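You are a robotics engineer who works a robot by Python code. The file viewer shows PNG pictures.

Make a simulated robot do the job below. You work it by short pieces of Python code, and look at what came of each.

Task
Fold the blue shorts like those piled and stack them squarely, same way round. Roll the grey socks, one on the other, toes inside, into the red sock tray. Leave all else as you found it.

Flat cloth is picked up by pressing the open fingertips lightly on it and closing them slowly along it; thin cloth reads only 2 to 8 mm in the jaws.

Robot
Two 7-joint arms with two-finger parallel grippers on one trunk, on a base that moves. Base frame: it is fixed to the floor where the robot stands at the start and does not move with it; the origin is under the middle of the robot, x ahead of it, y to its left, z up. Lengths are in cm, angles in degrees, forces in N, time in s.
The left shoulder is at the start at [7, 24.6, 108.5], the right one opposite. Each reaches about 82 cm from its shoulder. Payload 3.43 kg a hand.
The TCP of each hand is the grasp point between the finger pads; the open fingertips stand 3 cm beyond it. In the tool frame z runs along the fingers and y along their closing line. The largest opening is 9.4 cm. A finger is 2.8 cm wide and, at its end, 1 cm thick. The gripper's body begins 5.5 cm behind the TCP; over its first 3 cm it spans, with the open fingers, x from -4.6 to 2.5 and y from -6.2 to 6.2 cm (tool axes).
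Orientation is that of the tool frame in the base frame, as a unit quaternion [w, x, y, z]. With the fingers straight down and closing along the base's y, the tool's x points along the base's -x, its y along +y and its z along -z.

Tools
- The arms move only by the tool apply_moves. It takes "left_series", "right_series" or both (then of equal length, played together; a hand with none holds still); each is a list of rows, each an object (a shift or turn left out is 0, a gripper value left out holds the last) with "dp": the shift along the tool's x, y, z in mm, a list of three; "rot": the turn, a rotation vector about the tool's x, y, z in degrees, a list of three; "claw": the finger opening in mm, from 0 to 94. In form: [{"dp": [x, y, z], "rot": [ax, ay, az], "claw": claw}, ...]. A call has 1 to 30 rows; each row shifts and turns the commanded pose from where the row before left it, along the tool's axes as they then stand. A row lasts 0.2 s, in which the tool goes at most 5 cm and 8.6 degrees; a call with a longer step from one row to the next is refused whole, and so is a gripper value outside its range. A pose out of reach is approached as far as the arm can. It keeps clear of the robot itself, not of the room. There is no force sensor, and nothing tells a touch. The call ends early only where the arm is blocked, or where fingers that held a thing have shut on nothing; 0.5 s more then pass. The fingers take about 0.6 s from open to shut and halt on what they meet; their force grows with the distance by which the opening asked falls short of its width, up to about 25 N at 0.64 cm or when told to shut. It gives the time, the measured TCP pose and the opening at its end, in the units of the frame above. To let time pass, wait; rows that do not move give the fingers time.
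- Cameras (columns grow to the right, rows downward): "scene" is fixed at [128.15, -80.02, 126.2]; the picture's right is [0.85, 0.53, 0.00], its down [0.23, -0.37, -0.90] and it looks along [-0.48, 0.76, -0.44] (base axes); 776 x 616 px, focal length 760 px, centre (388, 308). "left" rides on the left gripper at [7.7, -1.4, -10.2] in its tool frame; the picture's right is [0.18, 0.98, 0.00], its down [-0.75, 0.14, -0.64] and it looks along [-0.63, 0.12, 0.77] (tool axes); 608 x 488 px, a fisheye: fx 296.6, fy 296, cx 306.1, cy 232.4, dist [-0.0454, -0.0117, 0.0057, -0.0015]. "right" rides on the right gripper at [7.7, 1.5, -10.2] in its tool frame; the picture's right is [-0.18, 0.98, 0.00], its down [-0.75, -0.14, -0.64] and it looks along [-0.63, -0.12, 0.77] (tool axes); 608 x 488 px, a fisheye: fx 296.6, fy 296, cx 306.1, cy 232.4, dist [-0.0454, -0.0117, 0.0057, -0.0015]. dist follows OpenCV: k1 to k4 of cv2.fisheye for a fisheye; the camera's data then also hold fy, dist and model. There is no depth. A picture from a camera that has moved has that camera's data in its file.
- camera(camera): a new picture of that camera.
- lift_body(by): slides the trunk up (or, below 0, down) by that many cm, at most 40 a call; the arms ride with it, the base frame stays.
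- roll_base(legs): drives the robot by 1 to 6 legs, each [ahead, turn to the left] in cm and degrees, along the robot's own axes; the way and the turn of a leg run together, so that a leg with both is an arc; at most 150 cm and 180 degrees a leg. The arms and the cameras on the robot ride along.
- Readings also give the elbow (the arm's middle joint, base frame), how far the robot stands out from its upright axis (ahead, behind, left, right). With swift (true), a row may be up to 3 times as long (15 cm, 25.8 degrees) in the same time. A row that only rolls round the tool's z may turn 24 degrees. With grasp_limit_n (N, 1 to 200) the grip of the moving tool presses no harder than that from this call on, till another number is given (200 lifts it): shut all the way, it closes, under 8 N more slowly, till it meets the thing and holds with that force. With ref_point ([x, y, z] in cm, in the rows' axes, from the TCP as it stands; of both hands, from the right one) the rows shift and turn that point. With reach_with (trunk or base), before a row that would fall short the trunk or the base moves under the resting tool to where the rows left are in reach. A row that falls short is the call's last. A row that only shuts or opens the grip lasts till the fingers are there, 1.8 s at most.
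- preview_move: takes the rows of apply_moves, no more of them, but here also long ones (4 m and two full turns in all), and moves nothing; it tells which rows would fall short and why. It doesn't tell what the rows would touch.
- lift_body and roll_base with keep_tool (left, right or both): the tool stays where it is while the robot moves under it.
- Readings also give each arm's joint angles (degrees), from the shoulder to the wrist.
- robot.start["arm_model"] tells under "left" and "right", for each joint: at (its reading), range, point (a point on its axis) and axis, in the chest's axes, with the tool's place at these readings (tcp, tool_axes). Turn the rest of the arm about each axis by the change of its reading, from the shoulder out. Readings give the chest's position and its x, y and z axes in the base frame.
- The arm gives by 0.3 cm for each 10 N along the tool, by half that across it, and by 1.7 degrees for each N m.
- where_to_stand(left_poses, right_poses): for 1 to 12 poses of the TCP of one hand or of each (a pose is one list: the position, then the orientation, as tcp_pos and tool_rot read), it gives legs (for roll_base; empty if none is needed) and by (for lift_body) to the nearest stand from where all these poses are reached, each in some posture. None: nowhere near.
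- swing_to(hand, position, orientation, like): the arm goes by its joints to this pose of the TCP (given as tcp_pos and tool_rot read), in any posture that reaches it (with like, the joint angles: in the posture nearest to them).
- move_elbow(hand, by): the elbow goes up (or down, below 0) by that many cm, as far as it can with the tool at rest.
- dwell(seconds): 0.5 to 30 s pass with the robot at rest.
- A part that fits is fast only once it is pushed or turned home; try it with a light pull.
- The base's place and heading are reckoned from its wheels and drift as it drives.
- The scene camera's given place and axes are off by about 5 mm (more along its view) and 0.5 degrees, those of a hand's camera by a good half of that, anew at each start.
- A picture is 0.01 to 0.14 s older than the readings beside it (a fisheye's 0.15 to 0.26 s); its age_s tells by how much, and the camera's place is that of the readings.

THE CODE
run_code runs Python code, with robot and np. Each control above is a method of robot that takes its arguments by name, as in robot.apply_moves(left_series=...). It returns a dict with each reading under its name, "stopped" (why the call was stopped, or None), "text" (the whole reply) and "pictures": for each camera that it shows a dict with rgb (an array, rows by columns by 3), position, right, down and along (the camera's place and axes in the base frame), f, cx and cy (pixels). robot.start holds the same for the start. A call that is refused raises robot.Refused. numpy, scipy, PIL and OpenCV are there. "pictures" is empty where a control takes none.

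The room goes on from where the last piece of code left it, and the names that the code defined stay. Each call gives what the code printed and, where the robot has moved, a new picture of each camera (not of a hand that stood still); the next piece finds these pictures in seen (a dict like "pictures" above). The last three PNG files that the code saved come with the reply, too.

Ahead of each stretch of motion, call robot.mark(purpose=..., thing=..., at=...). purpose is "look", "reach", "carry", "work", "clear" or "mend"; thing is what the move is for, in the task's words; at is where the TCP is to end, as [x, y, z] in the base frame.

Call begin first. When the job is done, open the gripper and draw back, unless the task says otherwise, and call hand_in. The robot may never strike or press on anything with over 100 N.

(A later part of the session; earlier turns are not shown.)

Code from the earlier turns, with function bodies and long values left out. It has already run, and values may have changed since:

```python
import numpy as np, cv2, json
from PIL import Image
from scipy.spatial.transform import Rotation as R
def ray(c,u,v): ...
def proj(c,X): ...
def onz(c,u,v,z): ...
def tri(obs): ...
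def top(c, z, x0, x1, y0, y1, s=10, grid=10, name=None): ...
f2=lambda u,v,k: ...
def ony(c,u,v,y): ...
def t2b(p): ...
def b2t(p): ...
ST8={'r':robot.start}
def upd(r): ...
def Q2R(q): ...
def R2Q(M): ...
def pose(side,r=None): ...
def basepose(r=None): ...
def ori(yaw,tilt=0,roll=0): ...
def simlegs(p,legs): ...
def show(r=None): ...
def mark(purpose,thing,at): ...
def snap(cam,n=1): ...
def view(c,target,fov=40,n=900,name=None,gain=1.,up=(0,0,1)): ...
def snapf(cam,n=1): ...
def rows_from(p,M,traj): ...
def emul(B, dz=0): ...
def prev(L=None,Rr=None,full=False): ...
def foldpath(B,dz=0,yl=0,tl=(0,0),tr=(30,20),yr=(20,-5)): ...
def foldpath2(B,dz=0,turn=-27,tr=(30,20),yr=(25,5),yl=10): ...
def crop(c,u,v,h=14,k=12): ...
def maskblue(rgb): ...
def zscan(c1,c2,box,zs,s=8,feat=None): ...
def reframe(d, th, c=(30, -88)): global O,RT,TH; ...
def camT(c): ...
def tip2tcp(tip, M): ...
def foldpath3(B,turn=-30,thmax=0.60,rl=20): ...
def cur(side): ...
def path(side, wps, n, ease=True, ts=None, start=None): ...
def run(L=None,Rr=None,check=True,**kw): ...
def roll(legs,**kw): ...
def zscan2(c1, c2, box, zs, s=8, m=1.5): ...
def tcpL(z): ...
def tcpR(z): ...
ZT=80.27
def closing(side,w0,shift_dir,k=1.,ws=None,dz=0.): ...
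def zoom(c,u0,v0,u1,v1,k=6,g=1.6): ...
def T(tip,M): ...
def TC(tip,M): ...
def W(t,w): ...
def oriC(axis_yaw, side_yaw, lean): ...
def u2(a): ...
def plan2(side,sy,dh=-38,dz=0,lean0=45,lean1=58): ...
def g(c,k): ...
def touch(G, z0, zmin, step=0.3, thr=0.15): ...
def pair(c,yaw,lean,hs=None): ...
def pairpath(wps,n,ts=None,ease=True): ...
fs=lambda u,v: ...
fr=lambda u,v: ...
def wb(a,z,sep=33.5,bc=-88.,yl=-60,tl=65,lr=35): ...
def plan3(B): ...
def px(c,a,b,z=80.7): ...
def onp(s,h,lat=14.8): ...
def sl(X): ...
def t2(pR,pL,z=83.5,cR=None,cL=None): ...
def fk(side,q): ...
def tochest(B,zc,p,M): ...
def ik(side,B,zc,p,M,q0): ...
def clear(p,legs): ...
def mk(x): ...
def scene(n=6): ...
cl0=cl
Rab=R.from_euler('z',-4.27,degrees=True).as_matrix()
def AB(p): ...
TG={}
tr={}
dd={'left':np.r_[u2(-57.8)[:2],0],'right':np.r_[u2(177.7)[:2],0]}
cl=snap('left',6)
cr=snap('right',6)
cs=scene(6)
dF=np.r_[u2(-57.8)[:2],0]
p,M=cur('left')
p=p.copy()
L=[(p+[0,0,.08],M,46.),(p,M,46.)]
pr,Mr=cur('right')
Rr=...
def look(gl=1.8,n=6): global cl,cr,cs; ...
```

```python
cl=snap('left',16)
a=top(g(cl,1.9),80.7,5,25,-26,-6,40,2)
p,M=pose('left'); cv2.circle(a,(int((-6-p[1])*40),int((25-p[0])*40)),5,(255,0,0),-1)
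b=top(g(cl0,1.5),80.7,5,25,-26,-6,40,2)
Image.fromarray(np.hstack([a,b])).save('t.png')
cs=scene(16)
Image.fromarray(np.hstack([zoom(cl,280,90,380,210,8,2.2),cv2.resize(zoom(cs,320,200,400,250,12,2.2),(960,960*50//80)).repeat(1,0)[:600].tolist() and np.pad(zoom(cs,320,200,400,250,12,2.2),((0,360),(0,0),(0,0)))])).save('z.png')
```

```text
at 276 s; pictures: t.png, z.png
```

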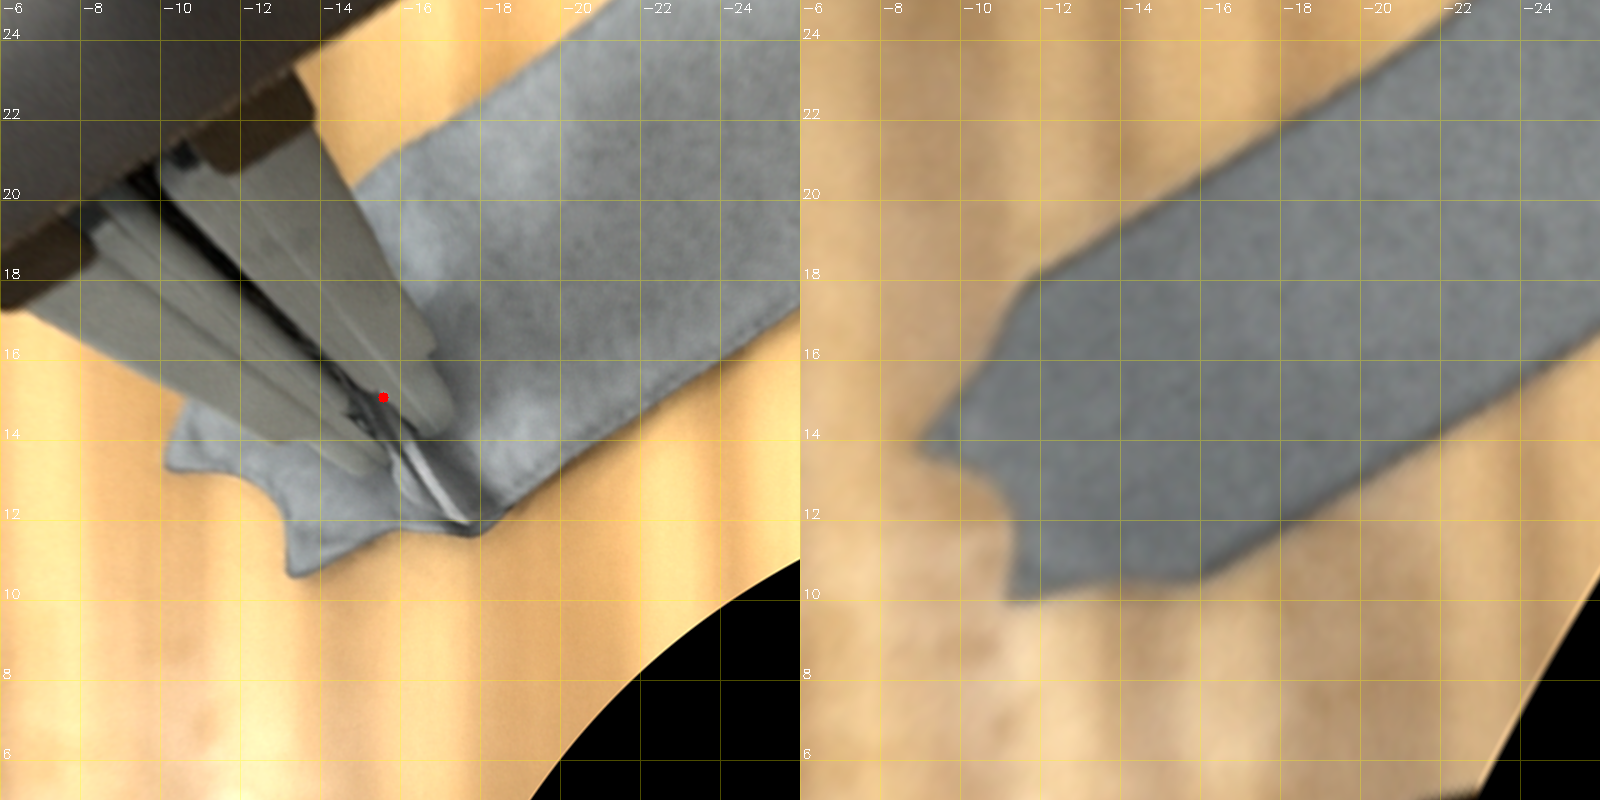

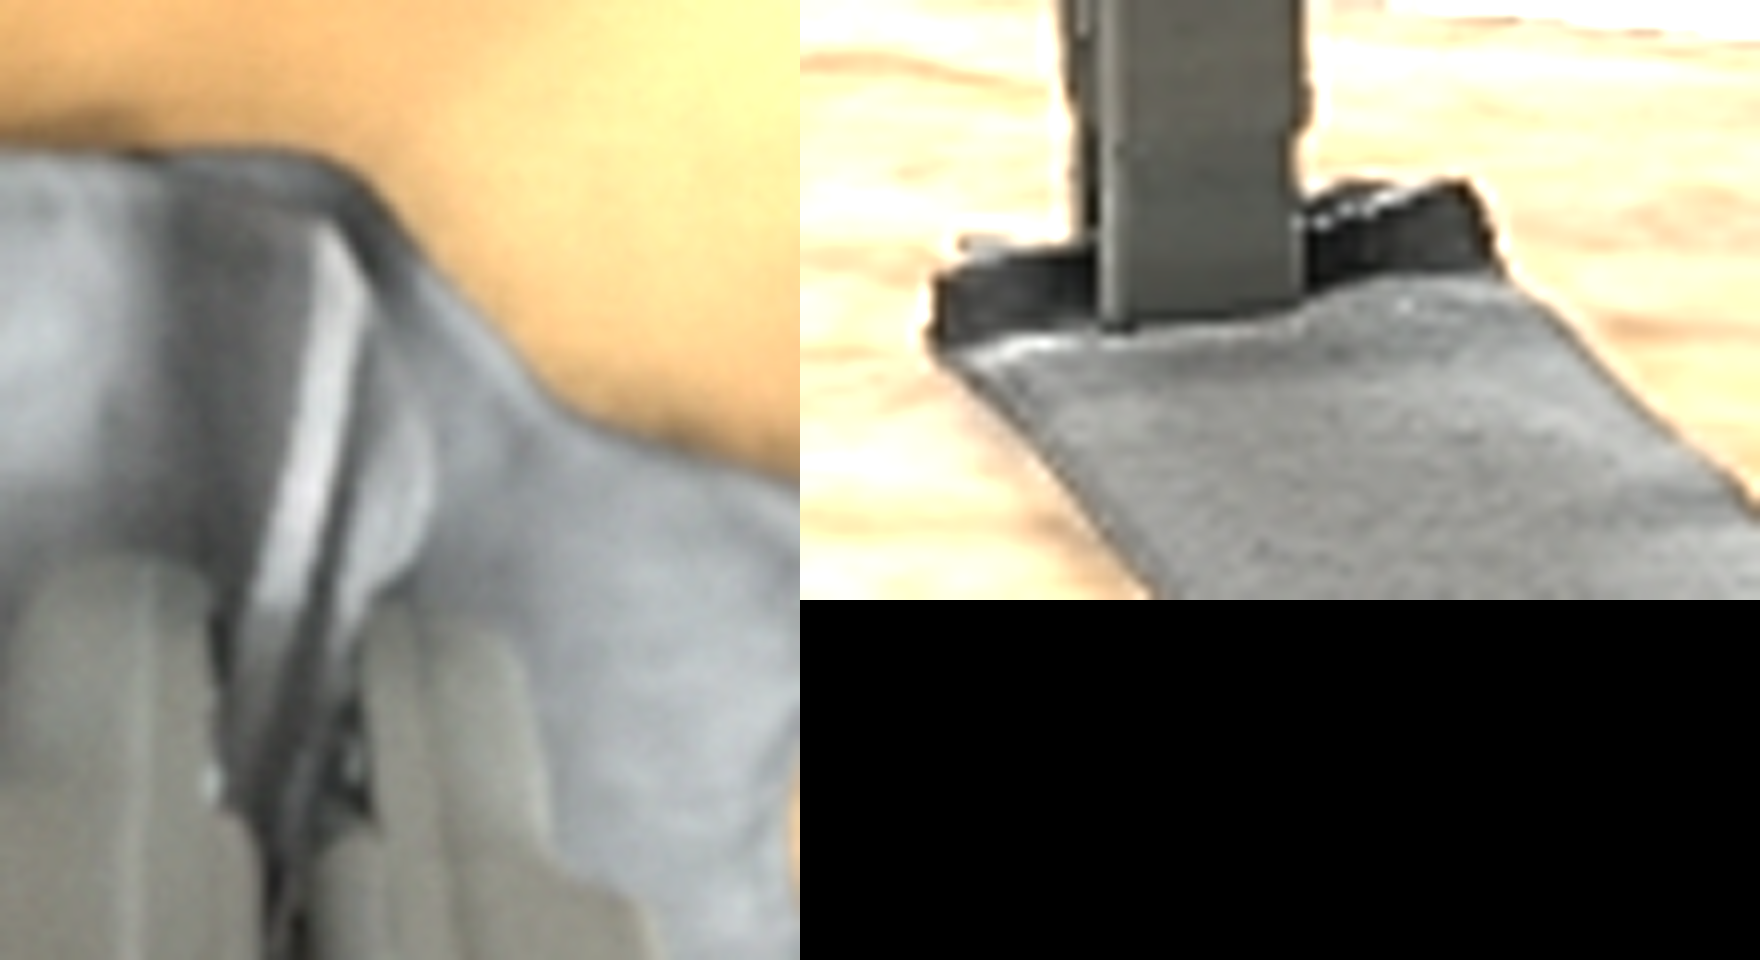

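```python
FA=-57.8
p,M=cur('left'); X0=p+3*M[:,2]; X0[2]=ZT
def FP(x,h,lean,X=None,ax=None,w=None):
    ax=FA if ax is None else ax; X=X0 if X is None else X
    return W(TC(X+x*np.r_[u2(ax)[:2],0]+[0,0,h],oriC(ax,90,lean)),w)
print(np.round(oriC(FA,90,0)-M,2))
L=path('left',[FP(.3,1.8,-8),FP(1.4,3.2,-24)],6)
mark('work','grey socks',FP(4.4,2.2,-57)[0])
run(L)
look()
```

```text
[[-0.  0. -0.]
 [ 0.  0. -0.]
 [ 0.  0.  0.]]
left err [ 0.    0.01 -0.  ] 0.13
t 278.5 stopped None base [-14.  -61.5  32.7] chest z 108.39
left [ 16.47 -17.89  86.21] z [-0.22  0.35 -0.91] y [-0.49  0.77  0.41] w 0.65 q [106.5, 35.0, 62.8, 101.9, -54.4, -112.3, 99.9] elbow [ -9. -12. 114.]
right [ 41.98 -54.04 103.96] z [ 0.01  0.13 -0.99] y [-1.    0.04 -0.  ] w 4.62 q [109.6, 55.9, 88.9, 99.6, -35.9, -117.1, 29.5] elbow [ 32. -88. 115.]
at 278 s; pictures: scene, left, l.png, z.png
```

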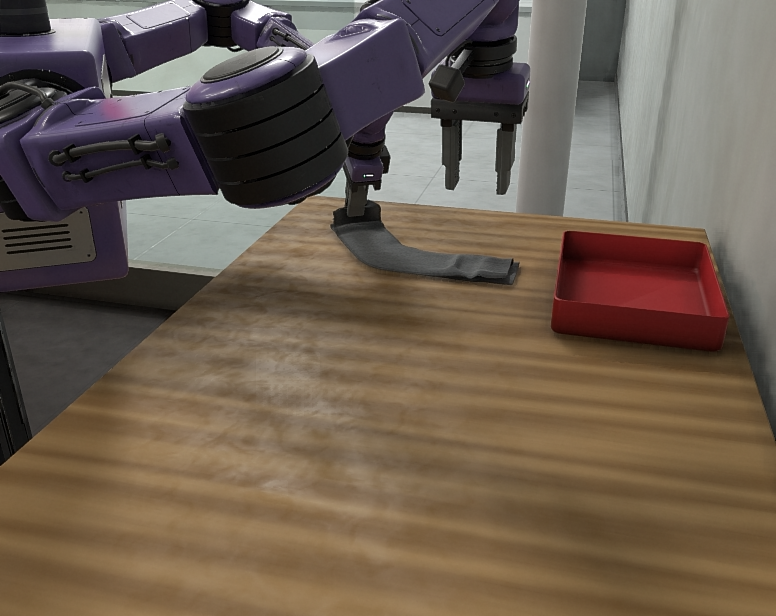

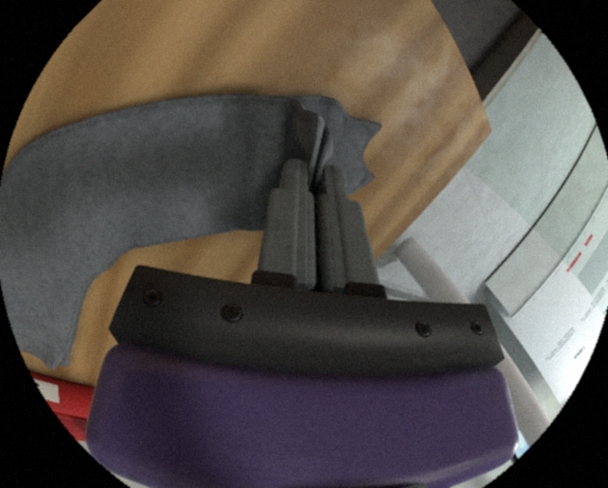

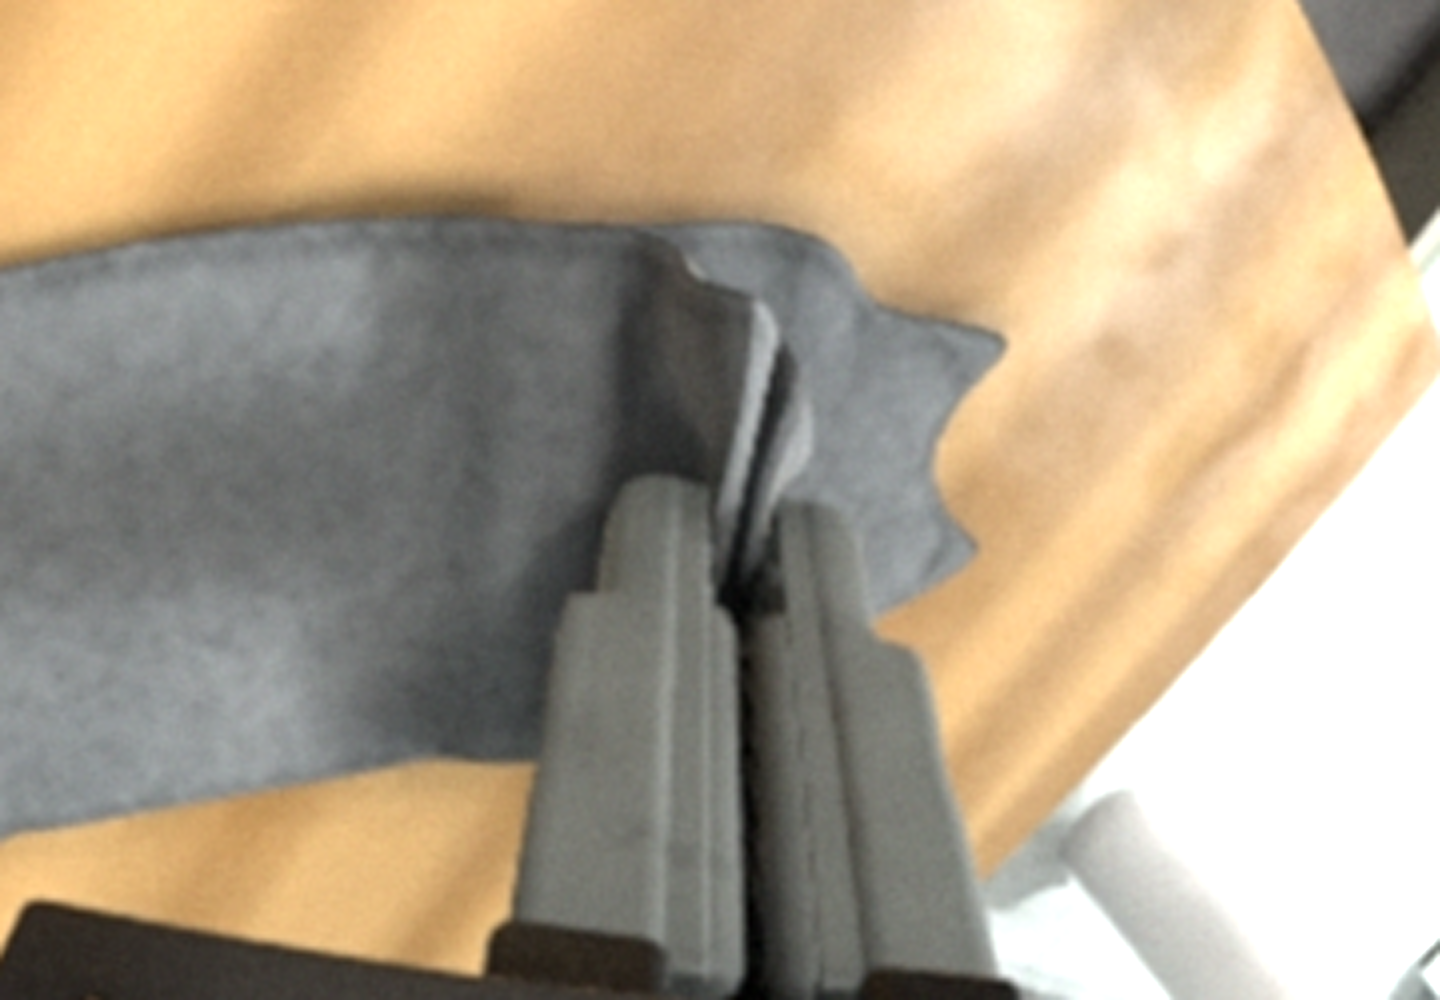

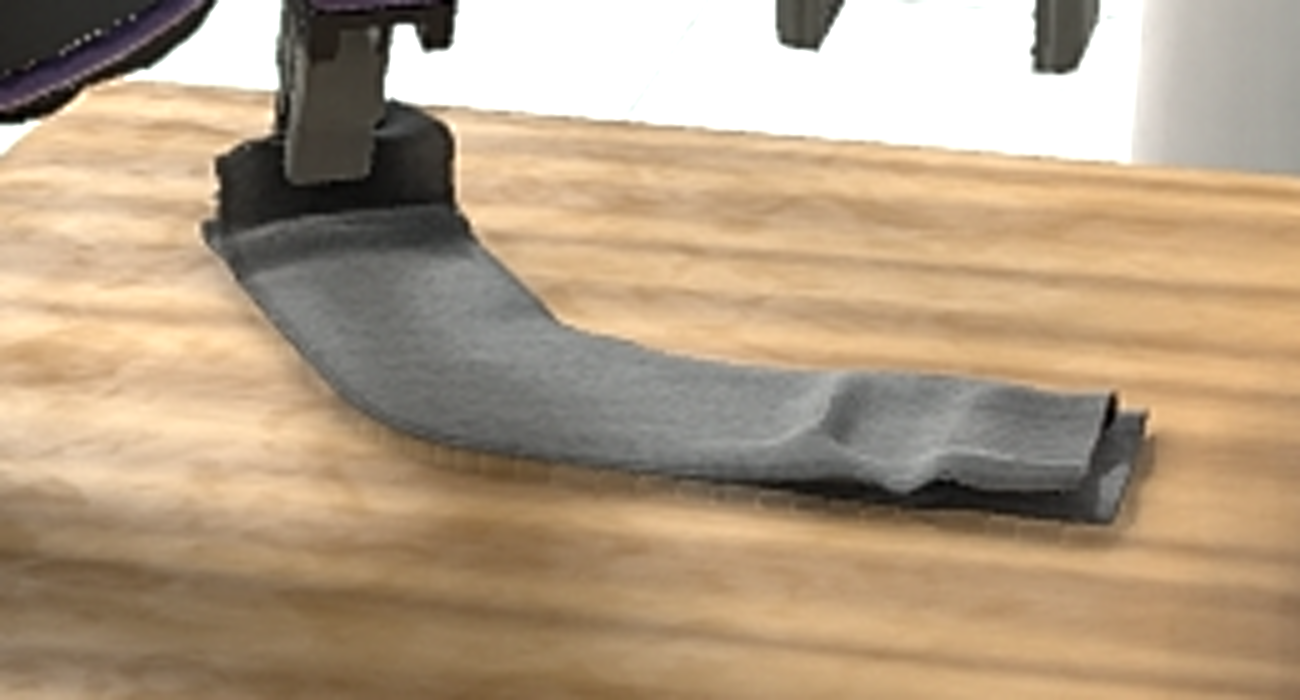

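```python
L=path('left',[FP(3.0,3.1,-42),FP(4.4,2.1,-54)],7)
p,M,_=L[-1]; up=M[:,1]*np.sign(M[2,1])
L=[(a,b,0.) for a,b,_ in L]+[(p+up*.35,M,14.),(p+up*.7,M,20.)]
ST8['left_claw']=20.
q=p+up*.7
L+=path('left',[(q-M[:,2]*3.2,M,22.),FP(6.5,7,-38,w=30),FP(1.5,6.5,-12,w=36),FP(-1.2,4.5,0,w=36)],14,start=(q,M))
mark('work','grey socks',p)
run(L)
look()
```

```text
left err [-0.02  0.07 -0.01] 0.32
t 283.5 stopped None base [-14.  -61.5  32.7] chest z 108.35
left [ 14.41 -14.6   87.76] z [-0.  0. -1.] y [-0.53  0.85  0.  ] w 3.6 q [102.0, 56.4, 73.2, 106.7, -55.7, -98.2, 78.3] elbow [-18.  -8. 111.]
right [ 42.   -54.03 103.95] z [ 0.01  0.13 -0.99] y [-1.    0.04 -0.  ] w 4.62 q [109.6, 56.0, 88.9, 99.6, -35.9, -117.2, 29.5] elbow [ 32. -88. 115.]
at 284 s; pictures: scene, left, l.png, z.png
```

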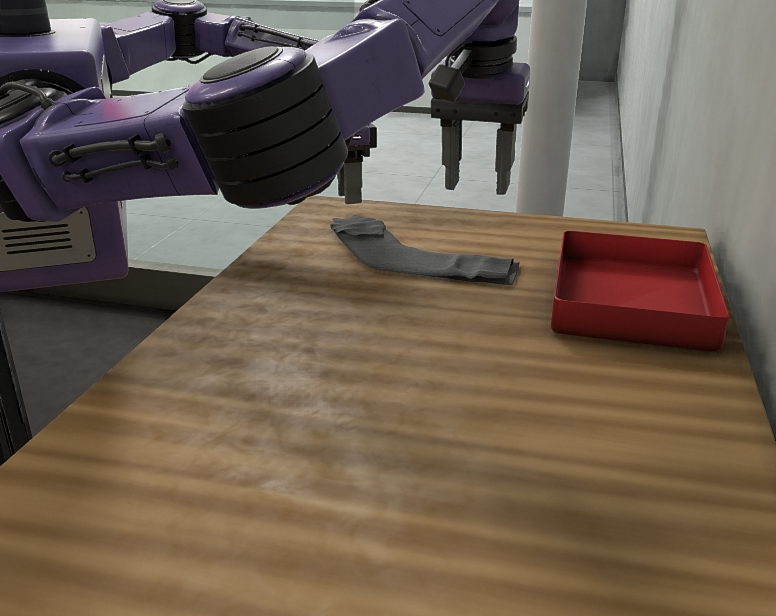

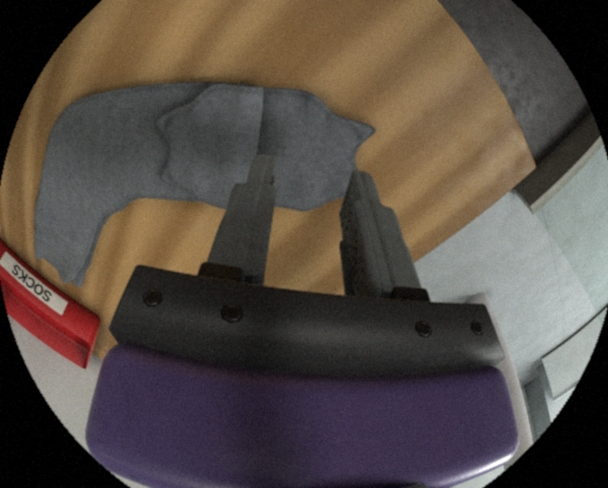

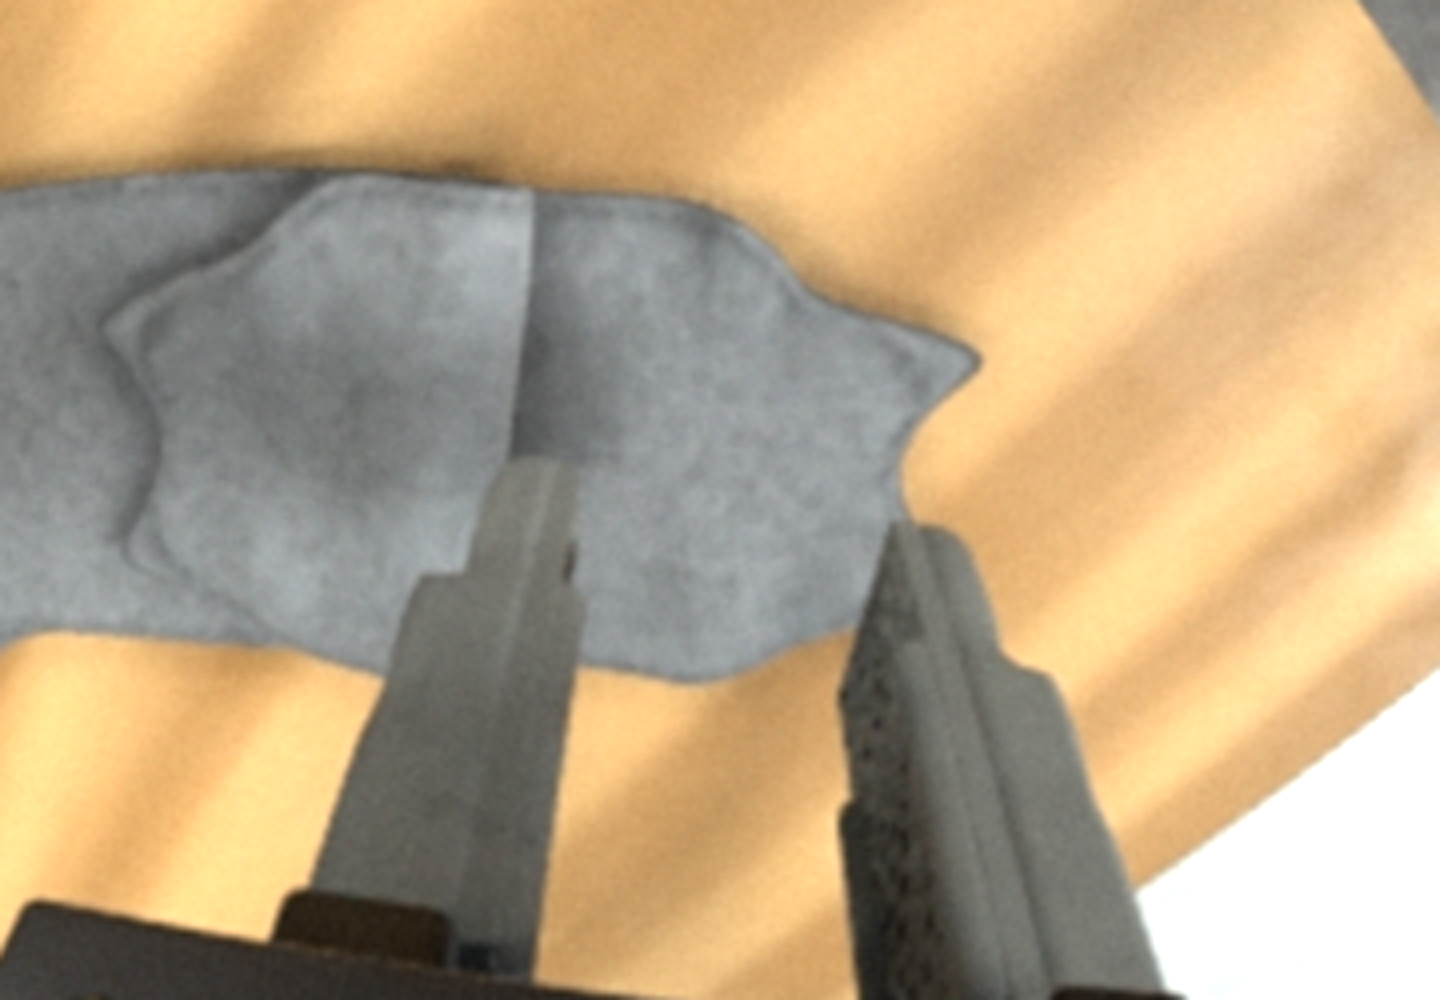

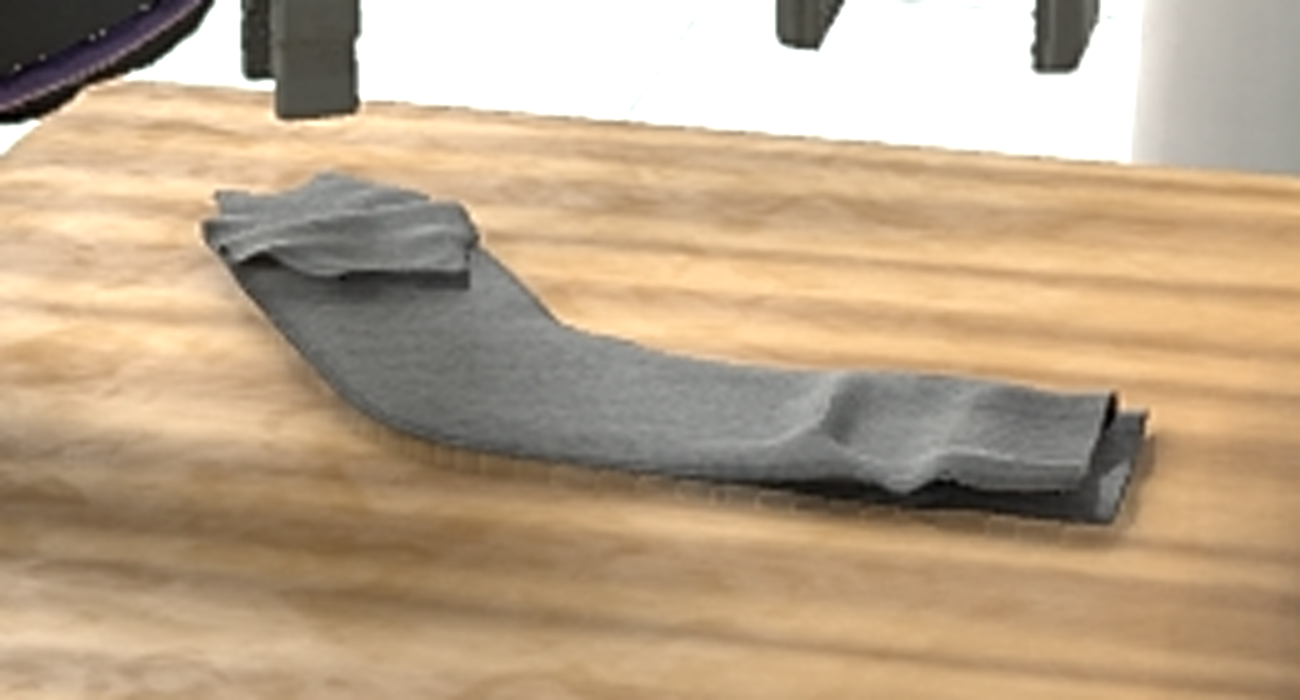

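```python
def strip(c,z,X,ax,x0,x1,y0,y1,s=40,gain=1.8,grid=2):
    # picture right = along ax, picture up = to its left
    e=np.r_[u2(ax)[:2],0]; n=np.array([-e[1],e[0],0])
    xs=x0+(np.arange(int((x1-x0)*s))+.5)/s; ys=y1-(np.arange(int((y1-y0)*s))+.5)/s
    P=np.array([X[0],X[1],z])+xs[None,:,None]*e+ys[:,None,None]*n
    uv=proj(c,P).astype(np.float32)
    im=cv2.remap(np.ascontiguousarray(g(c,gain)['rgb']),uv[...,0],uv[...,1],cv2.INTER_CUBIC); ov=im.copy()
    for x in np.arange(np.ceil(x0/grid)*grid,x1+.01,grid): cv2.line(ov,(int((x-x0)*s),0),(int((x-x0)*s),im.shape[0]),(255,255,0),1)
    for y in np.arange(np.ceil(y0/grid)*grid,y1+.01,grid): cv2.line(ov,(0,int((y1-y)*s)),(im.shape[1],int((y1-y)*s)),(255,255,0),1)
    im=cv2.addWeighted(ov,.25,im,.75,0)
    for x in np.arange(np.ceil(x0/grid)*grid,x1+.01,grid): cv2.putText(im,'%g'%x,(int((x-x0)*s)+2,14),0,.5,(255,0,0),1)
    for y in np.arange(np.ceil(y0/grid)*grid,y1+.01,grid): cv2.putText(im,'%g'%y,(2,int((y1-y)*s)-2),0,.5,(255,0,0),1)
    return im
cl=snap('left',12)
Image.fromarray(strip(cl,81.0,X0,FA,-9,27,-8,18)).save('t.png')
```

```text
at 284 s; pictures: t.png
```

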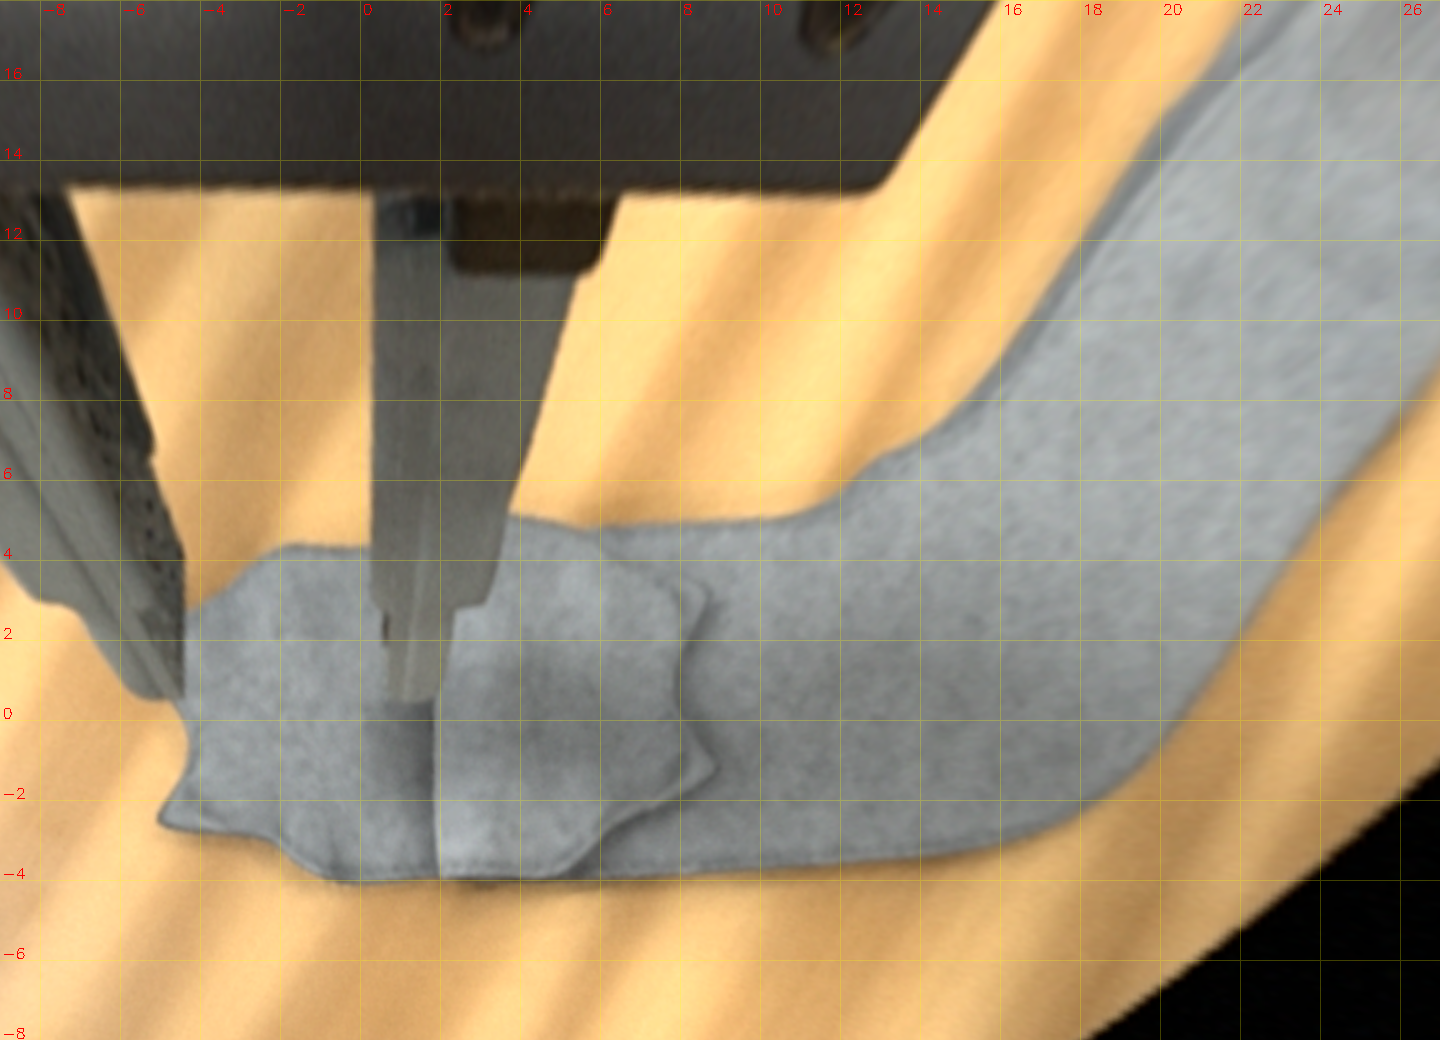

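```python
nF=np.array([-dF[1],dF[0],0]); X0=X0+.3*nF
L=path('left',[FP(-1.7,1.5,0,w=37),FP(-1.7,-.03,0,w=37)],5)
p,M,_=L[-1]
for w in(32,27,22,17,12,6,0,0,0): L.append((p+dF*(37-max(w,5))/20*.8,M,float(w)))
mark('reach','toe of the lower grey sock',L[-1][0])
run(L); look()
```

```text
left err [-0.04  0.04  0.07] 0.34
t 287.0 stopped None base [-14.  -61.5  32.7] chest z 108.45
left [ 15.06 -15.13  83.31] z [-0.  0. -1.] y [-0.53  0.85  0.  ] w 0.34 q [95.8, 54.2, 73.3, 104.8, -62.3, -92.9, 77.3] elbow [-17.  -8. 110.]
right [ 41.99 -54.05 103.95] z [ 0.01  0.13 -0.99] y [-1.    0.04 -0.  ] w 4.62 q [109.5, 56.0, 88.9, 99.7, -36.0, -117.0, 29.4] elbow [ 32. -88. 115.]
at 287 s; pictures: scene, left, l.png, z.png
```

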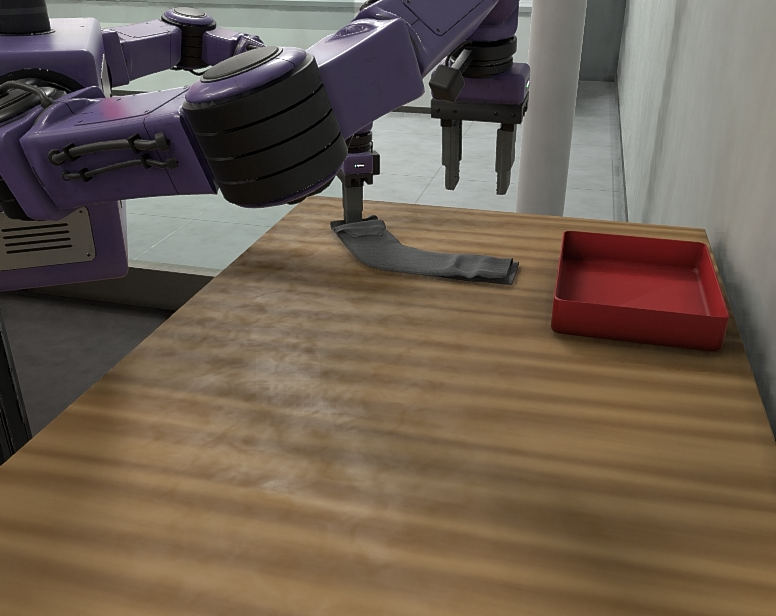

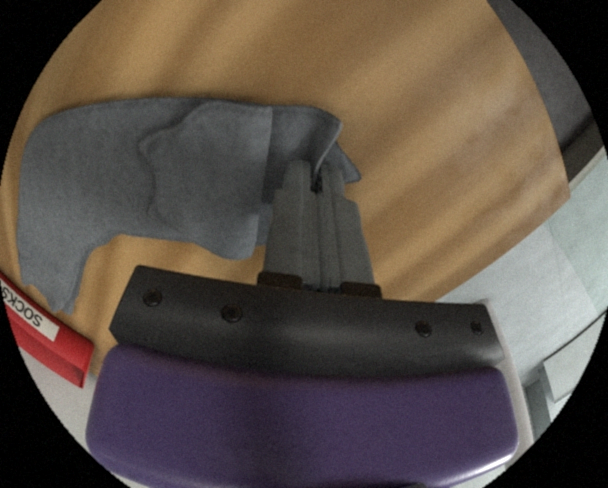

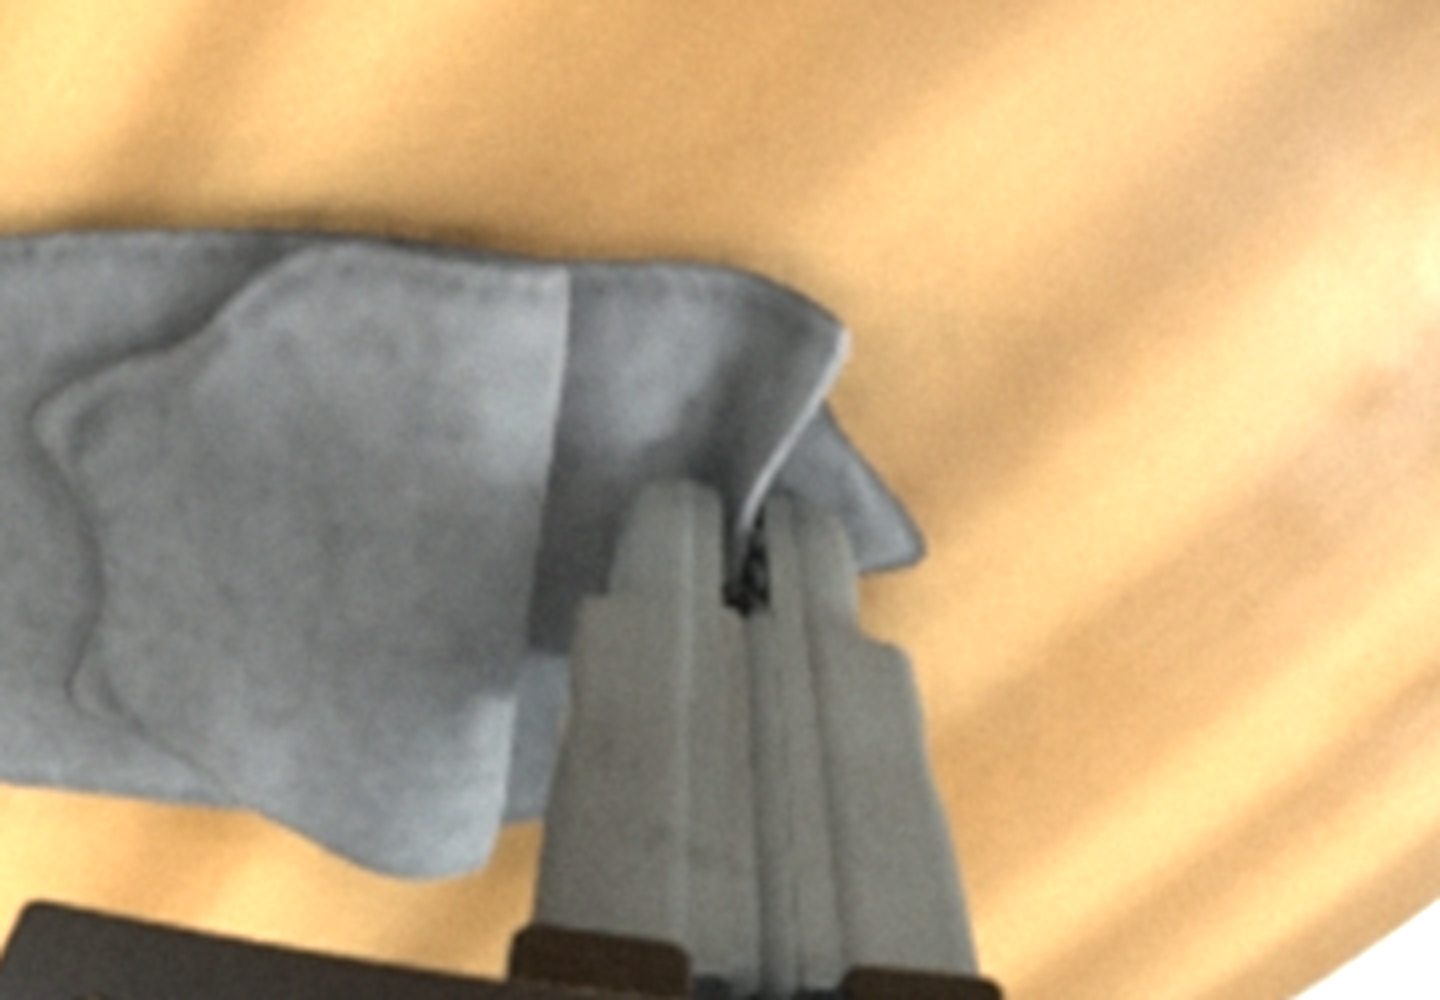

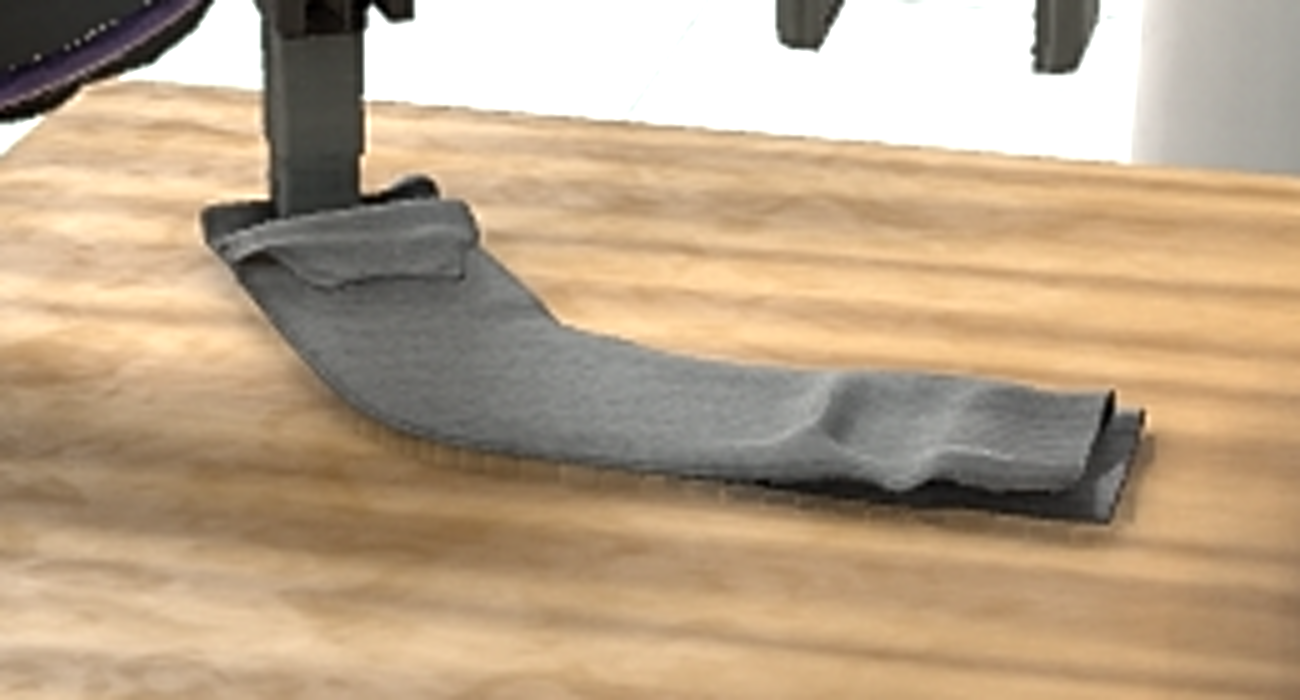

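```python
L=path('left',[FP(-.2,1.8,-10),FP(1.4,3.4,-32),FP(3.6,2.8,-54)],11)
p,M,_=L[-1]; up=M[:,1]*np.sign(M[2,1])
L=[(a,b,0.) for a,b,_ in L]+[(p+up*.35,M,14.),(p+up*.7,M,20.)]
ST8['left_claw']=20.
q=p+up*.7
L+=path('left',[(q-M[:,2]*3.2,M,22.),FP(6.3,7.2,-36,w=28),FP(2.5,7,-5,w=34),FP(-.5,5.5,20,w=36)],17,start=(q,M))
mark('work','grey socks',p)
run(L)
look()
Image.fromarray(strip(cl,81.3,X0,FA,-7,25,-8,12)).save('t.png')
```

```text
left err [-0.04  0.04  0.02] 0.2
t 293.6 stopped None base [-14.  -61.5  32.7] chest z 108.38
left [ 14.47 -14.19  88.61] z [ 0.18 -0.29 -0.94] y [-0.5   0.8  -0.34] w 3.63 q [92.5, 65.3, 84.0, 104.5, -48.0, -88.2, 61.7] elbow [-22.  -8. 109.]
right [ 41.99 -54.04 103.94] z [ 0.01  0.13 -0.99] y [-1.    0.04 -0.  ] w 4.62 q [109.6, 56.0, 88.9, 99.6, -35.9, -117.1, 29.5] elbow [ 32. -88. 115.]
at 294 s; pictures: scene, left, l.png, z.png, t.png
```

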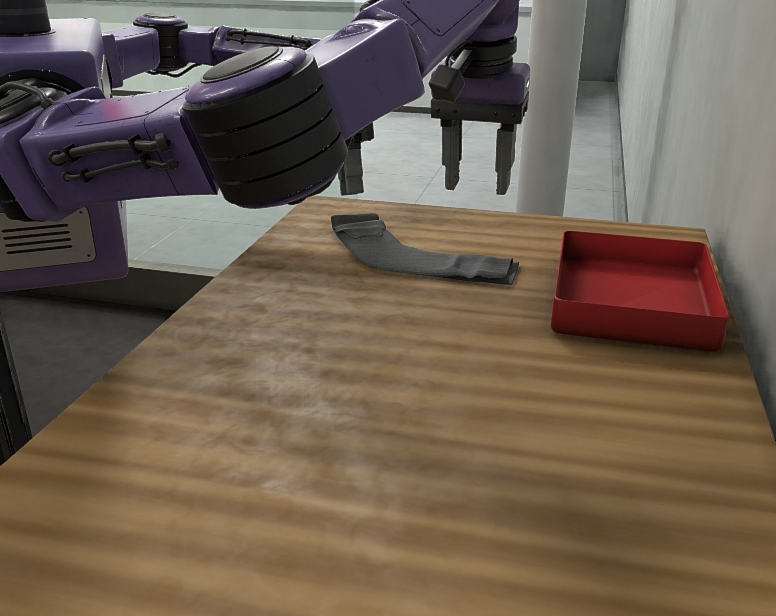

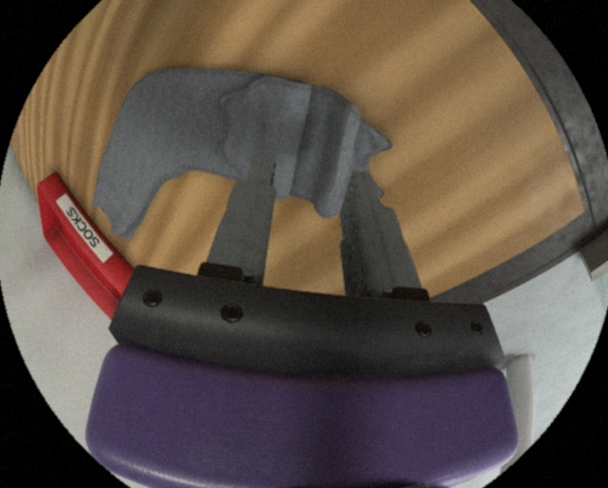

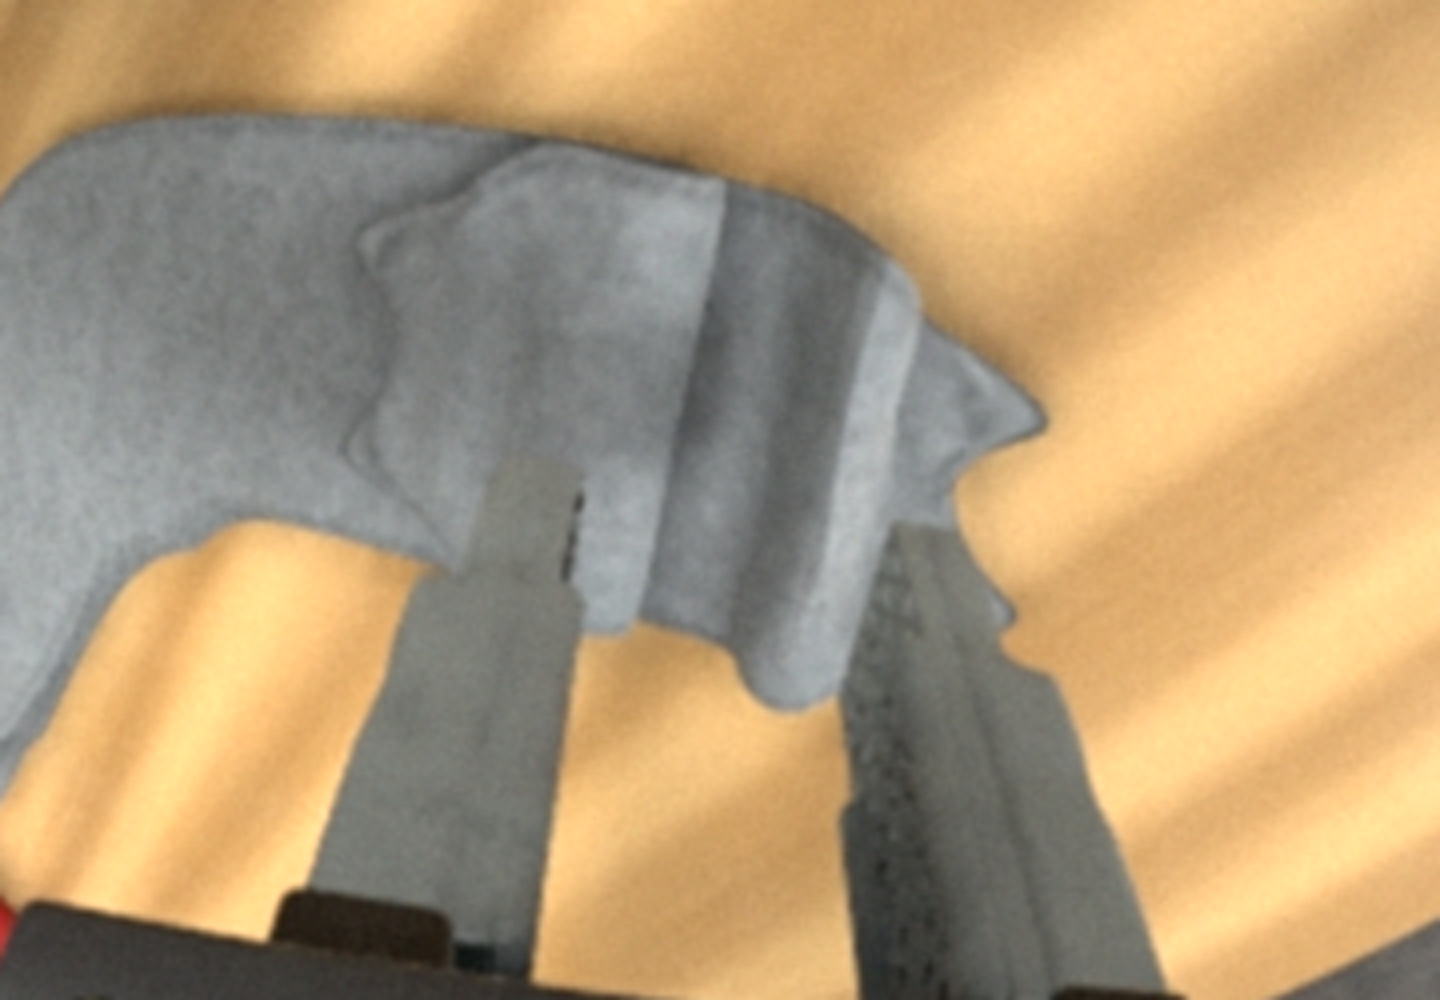

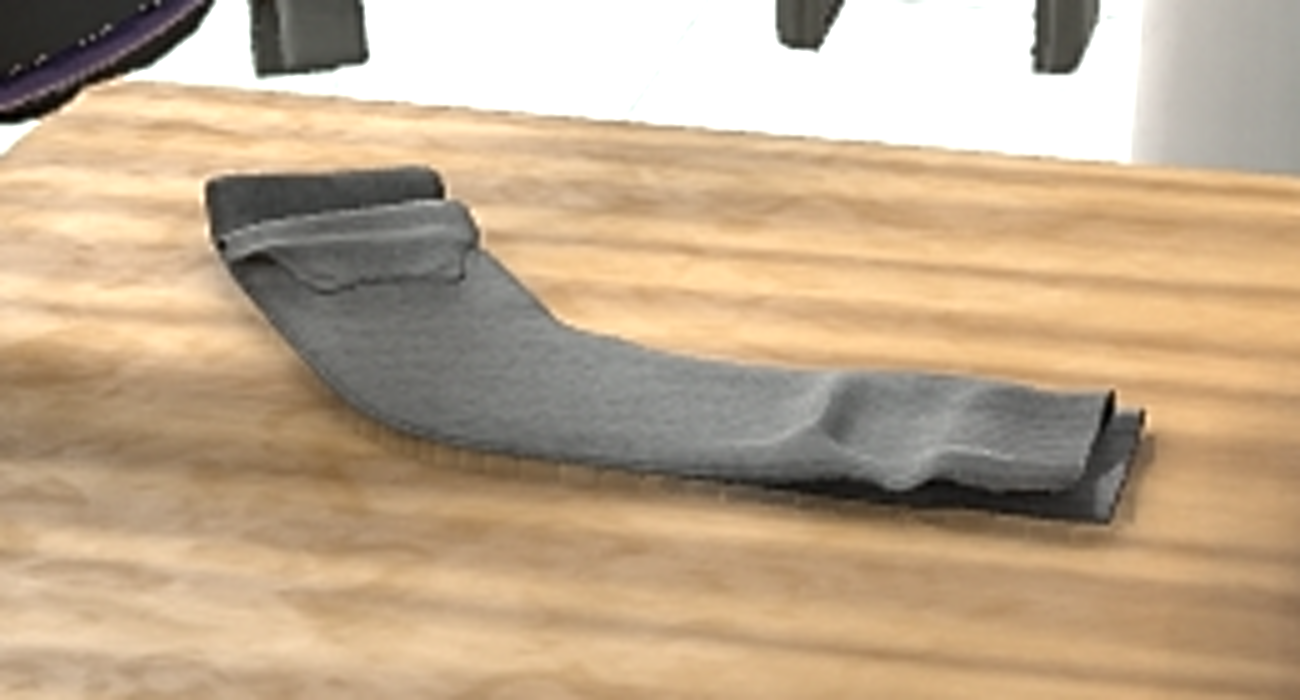

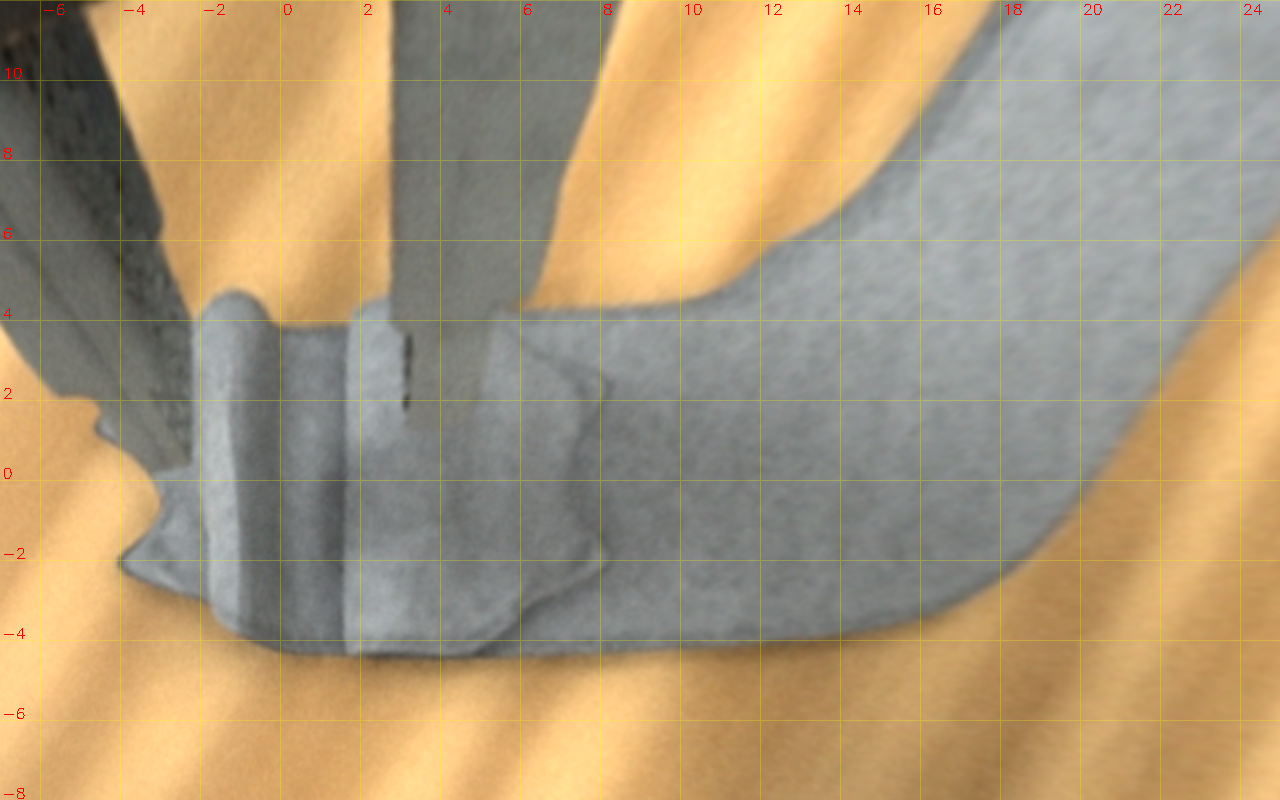

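```python
X0=X0-.15*nF
L=path('left',[FP(.2,3.2,8,w=76),FP(.2,.12,3,w=76)],8,ts=[0,1,1.8])
p,M,_=L[-1]
ws=(70,63,56,49,42,35,28,22,16,10,0,0,0)
for w in ws:
    f=(76-max(w,9))/67
    a,b,_=FP(.2+(76-max(w,9))/20,.12+.14*f,3); L.append((a,b,float(w)))
mark('reach','toes of the grey socks',L[-1][0])
run(L); look()
```

```text
left err [-0.06 -0.    0.08] 0.16
t 298.4 stopped None base [-14.  -61.5  32.7] chest z 108.35
left [ 16.95 -18.47  83.61] z [ 0.03 -0.04 -1.  ] y [-0.53  0.84 -0.05] w 0.66 q [93.7, 51.0, 76.4, 105.1, -61.6, -91.4, 80.2] elbow [-15.  -9. 109.]
right [ 41.99 -54.05 103.96] z [ 0.01  0.13 -0.99] y [-1.    0.04 -0.  ] w 4.62 q [109.6, 56.0, 88.9, 99.6, -35.9, -117.2, 29.5] elbow [ 32. -88. 115.]
at 298 s; pictures: scene, left, l.png, z.png
```

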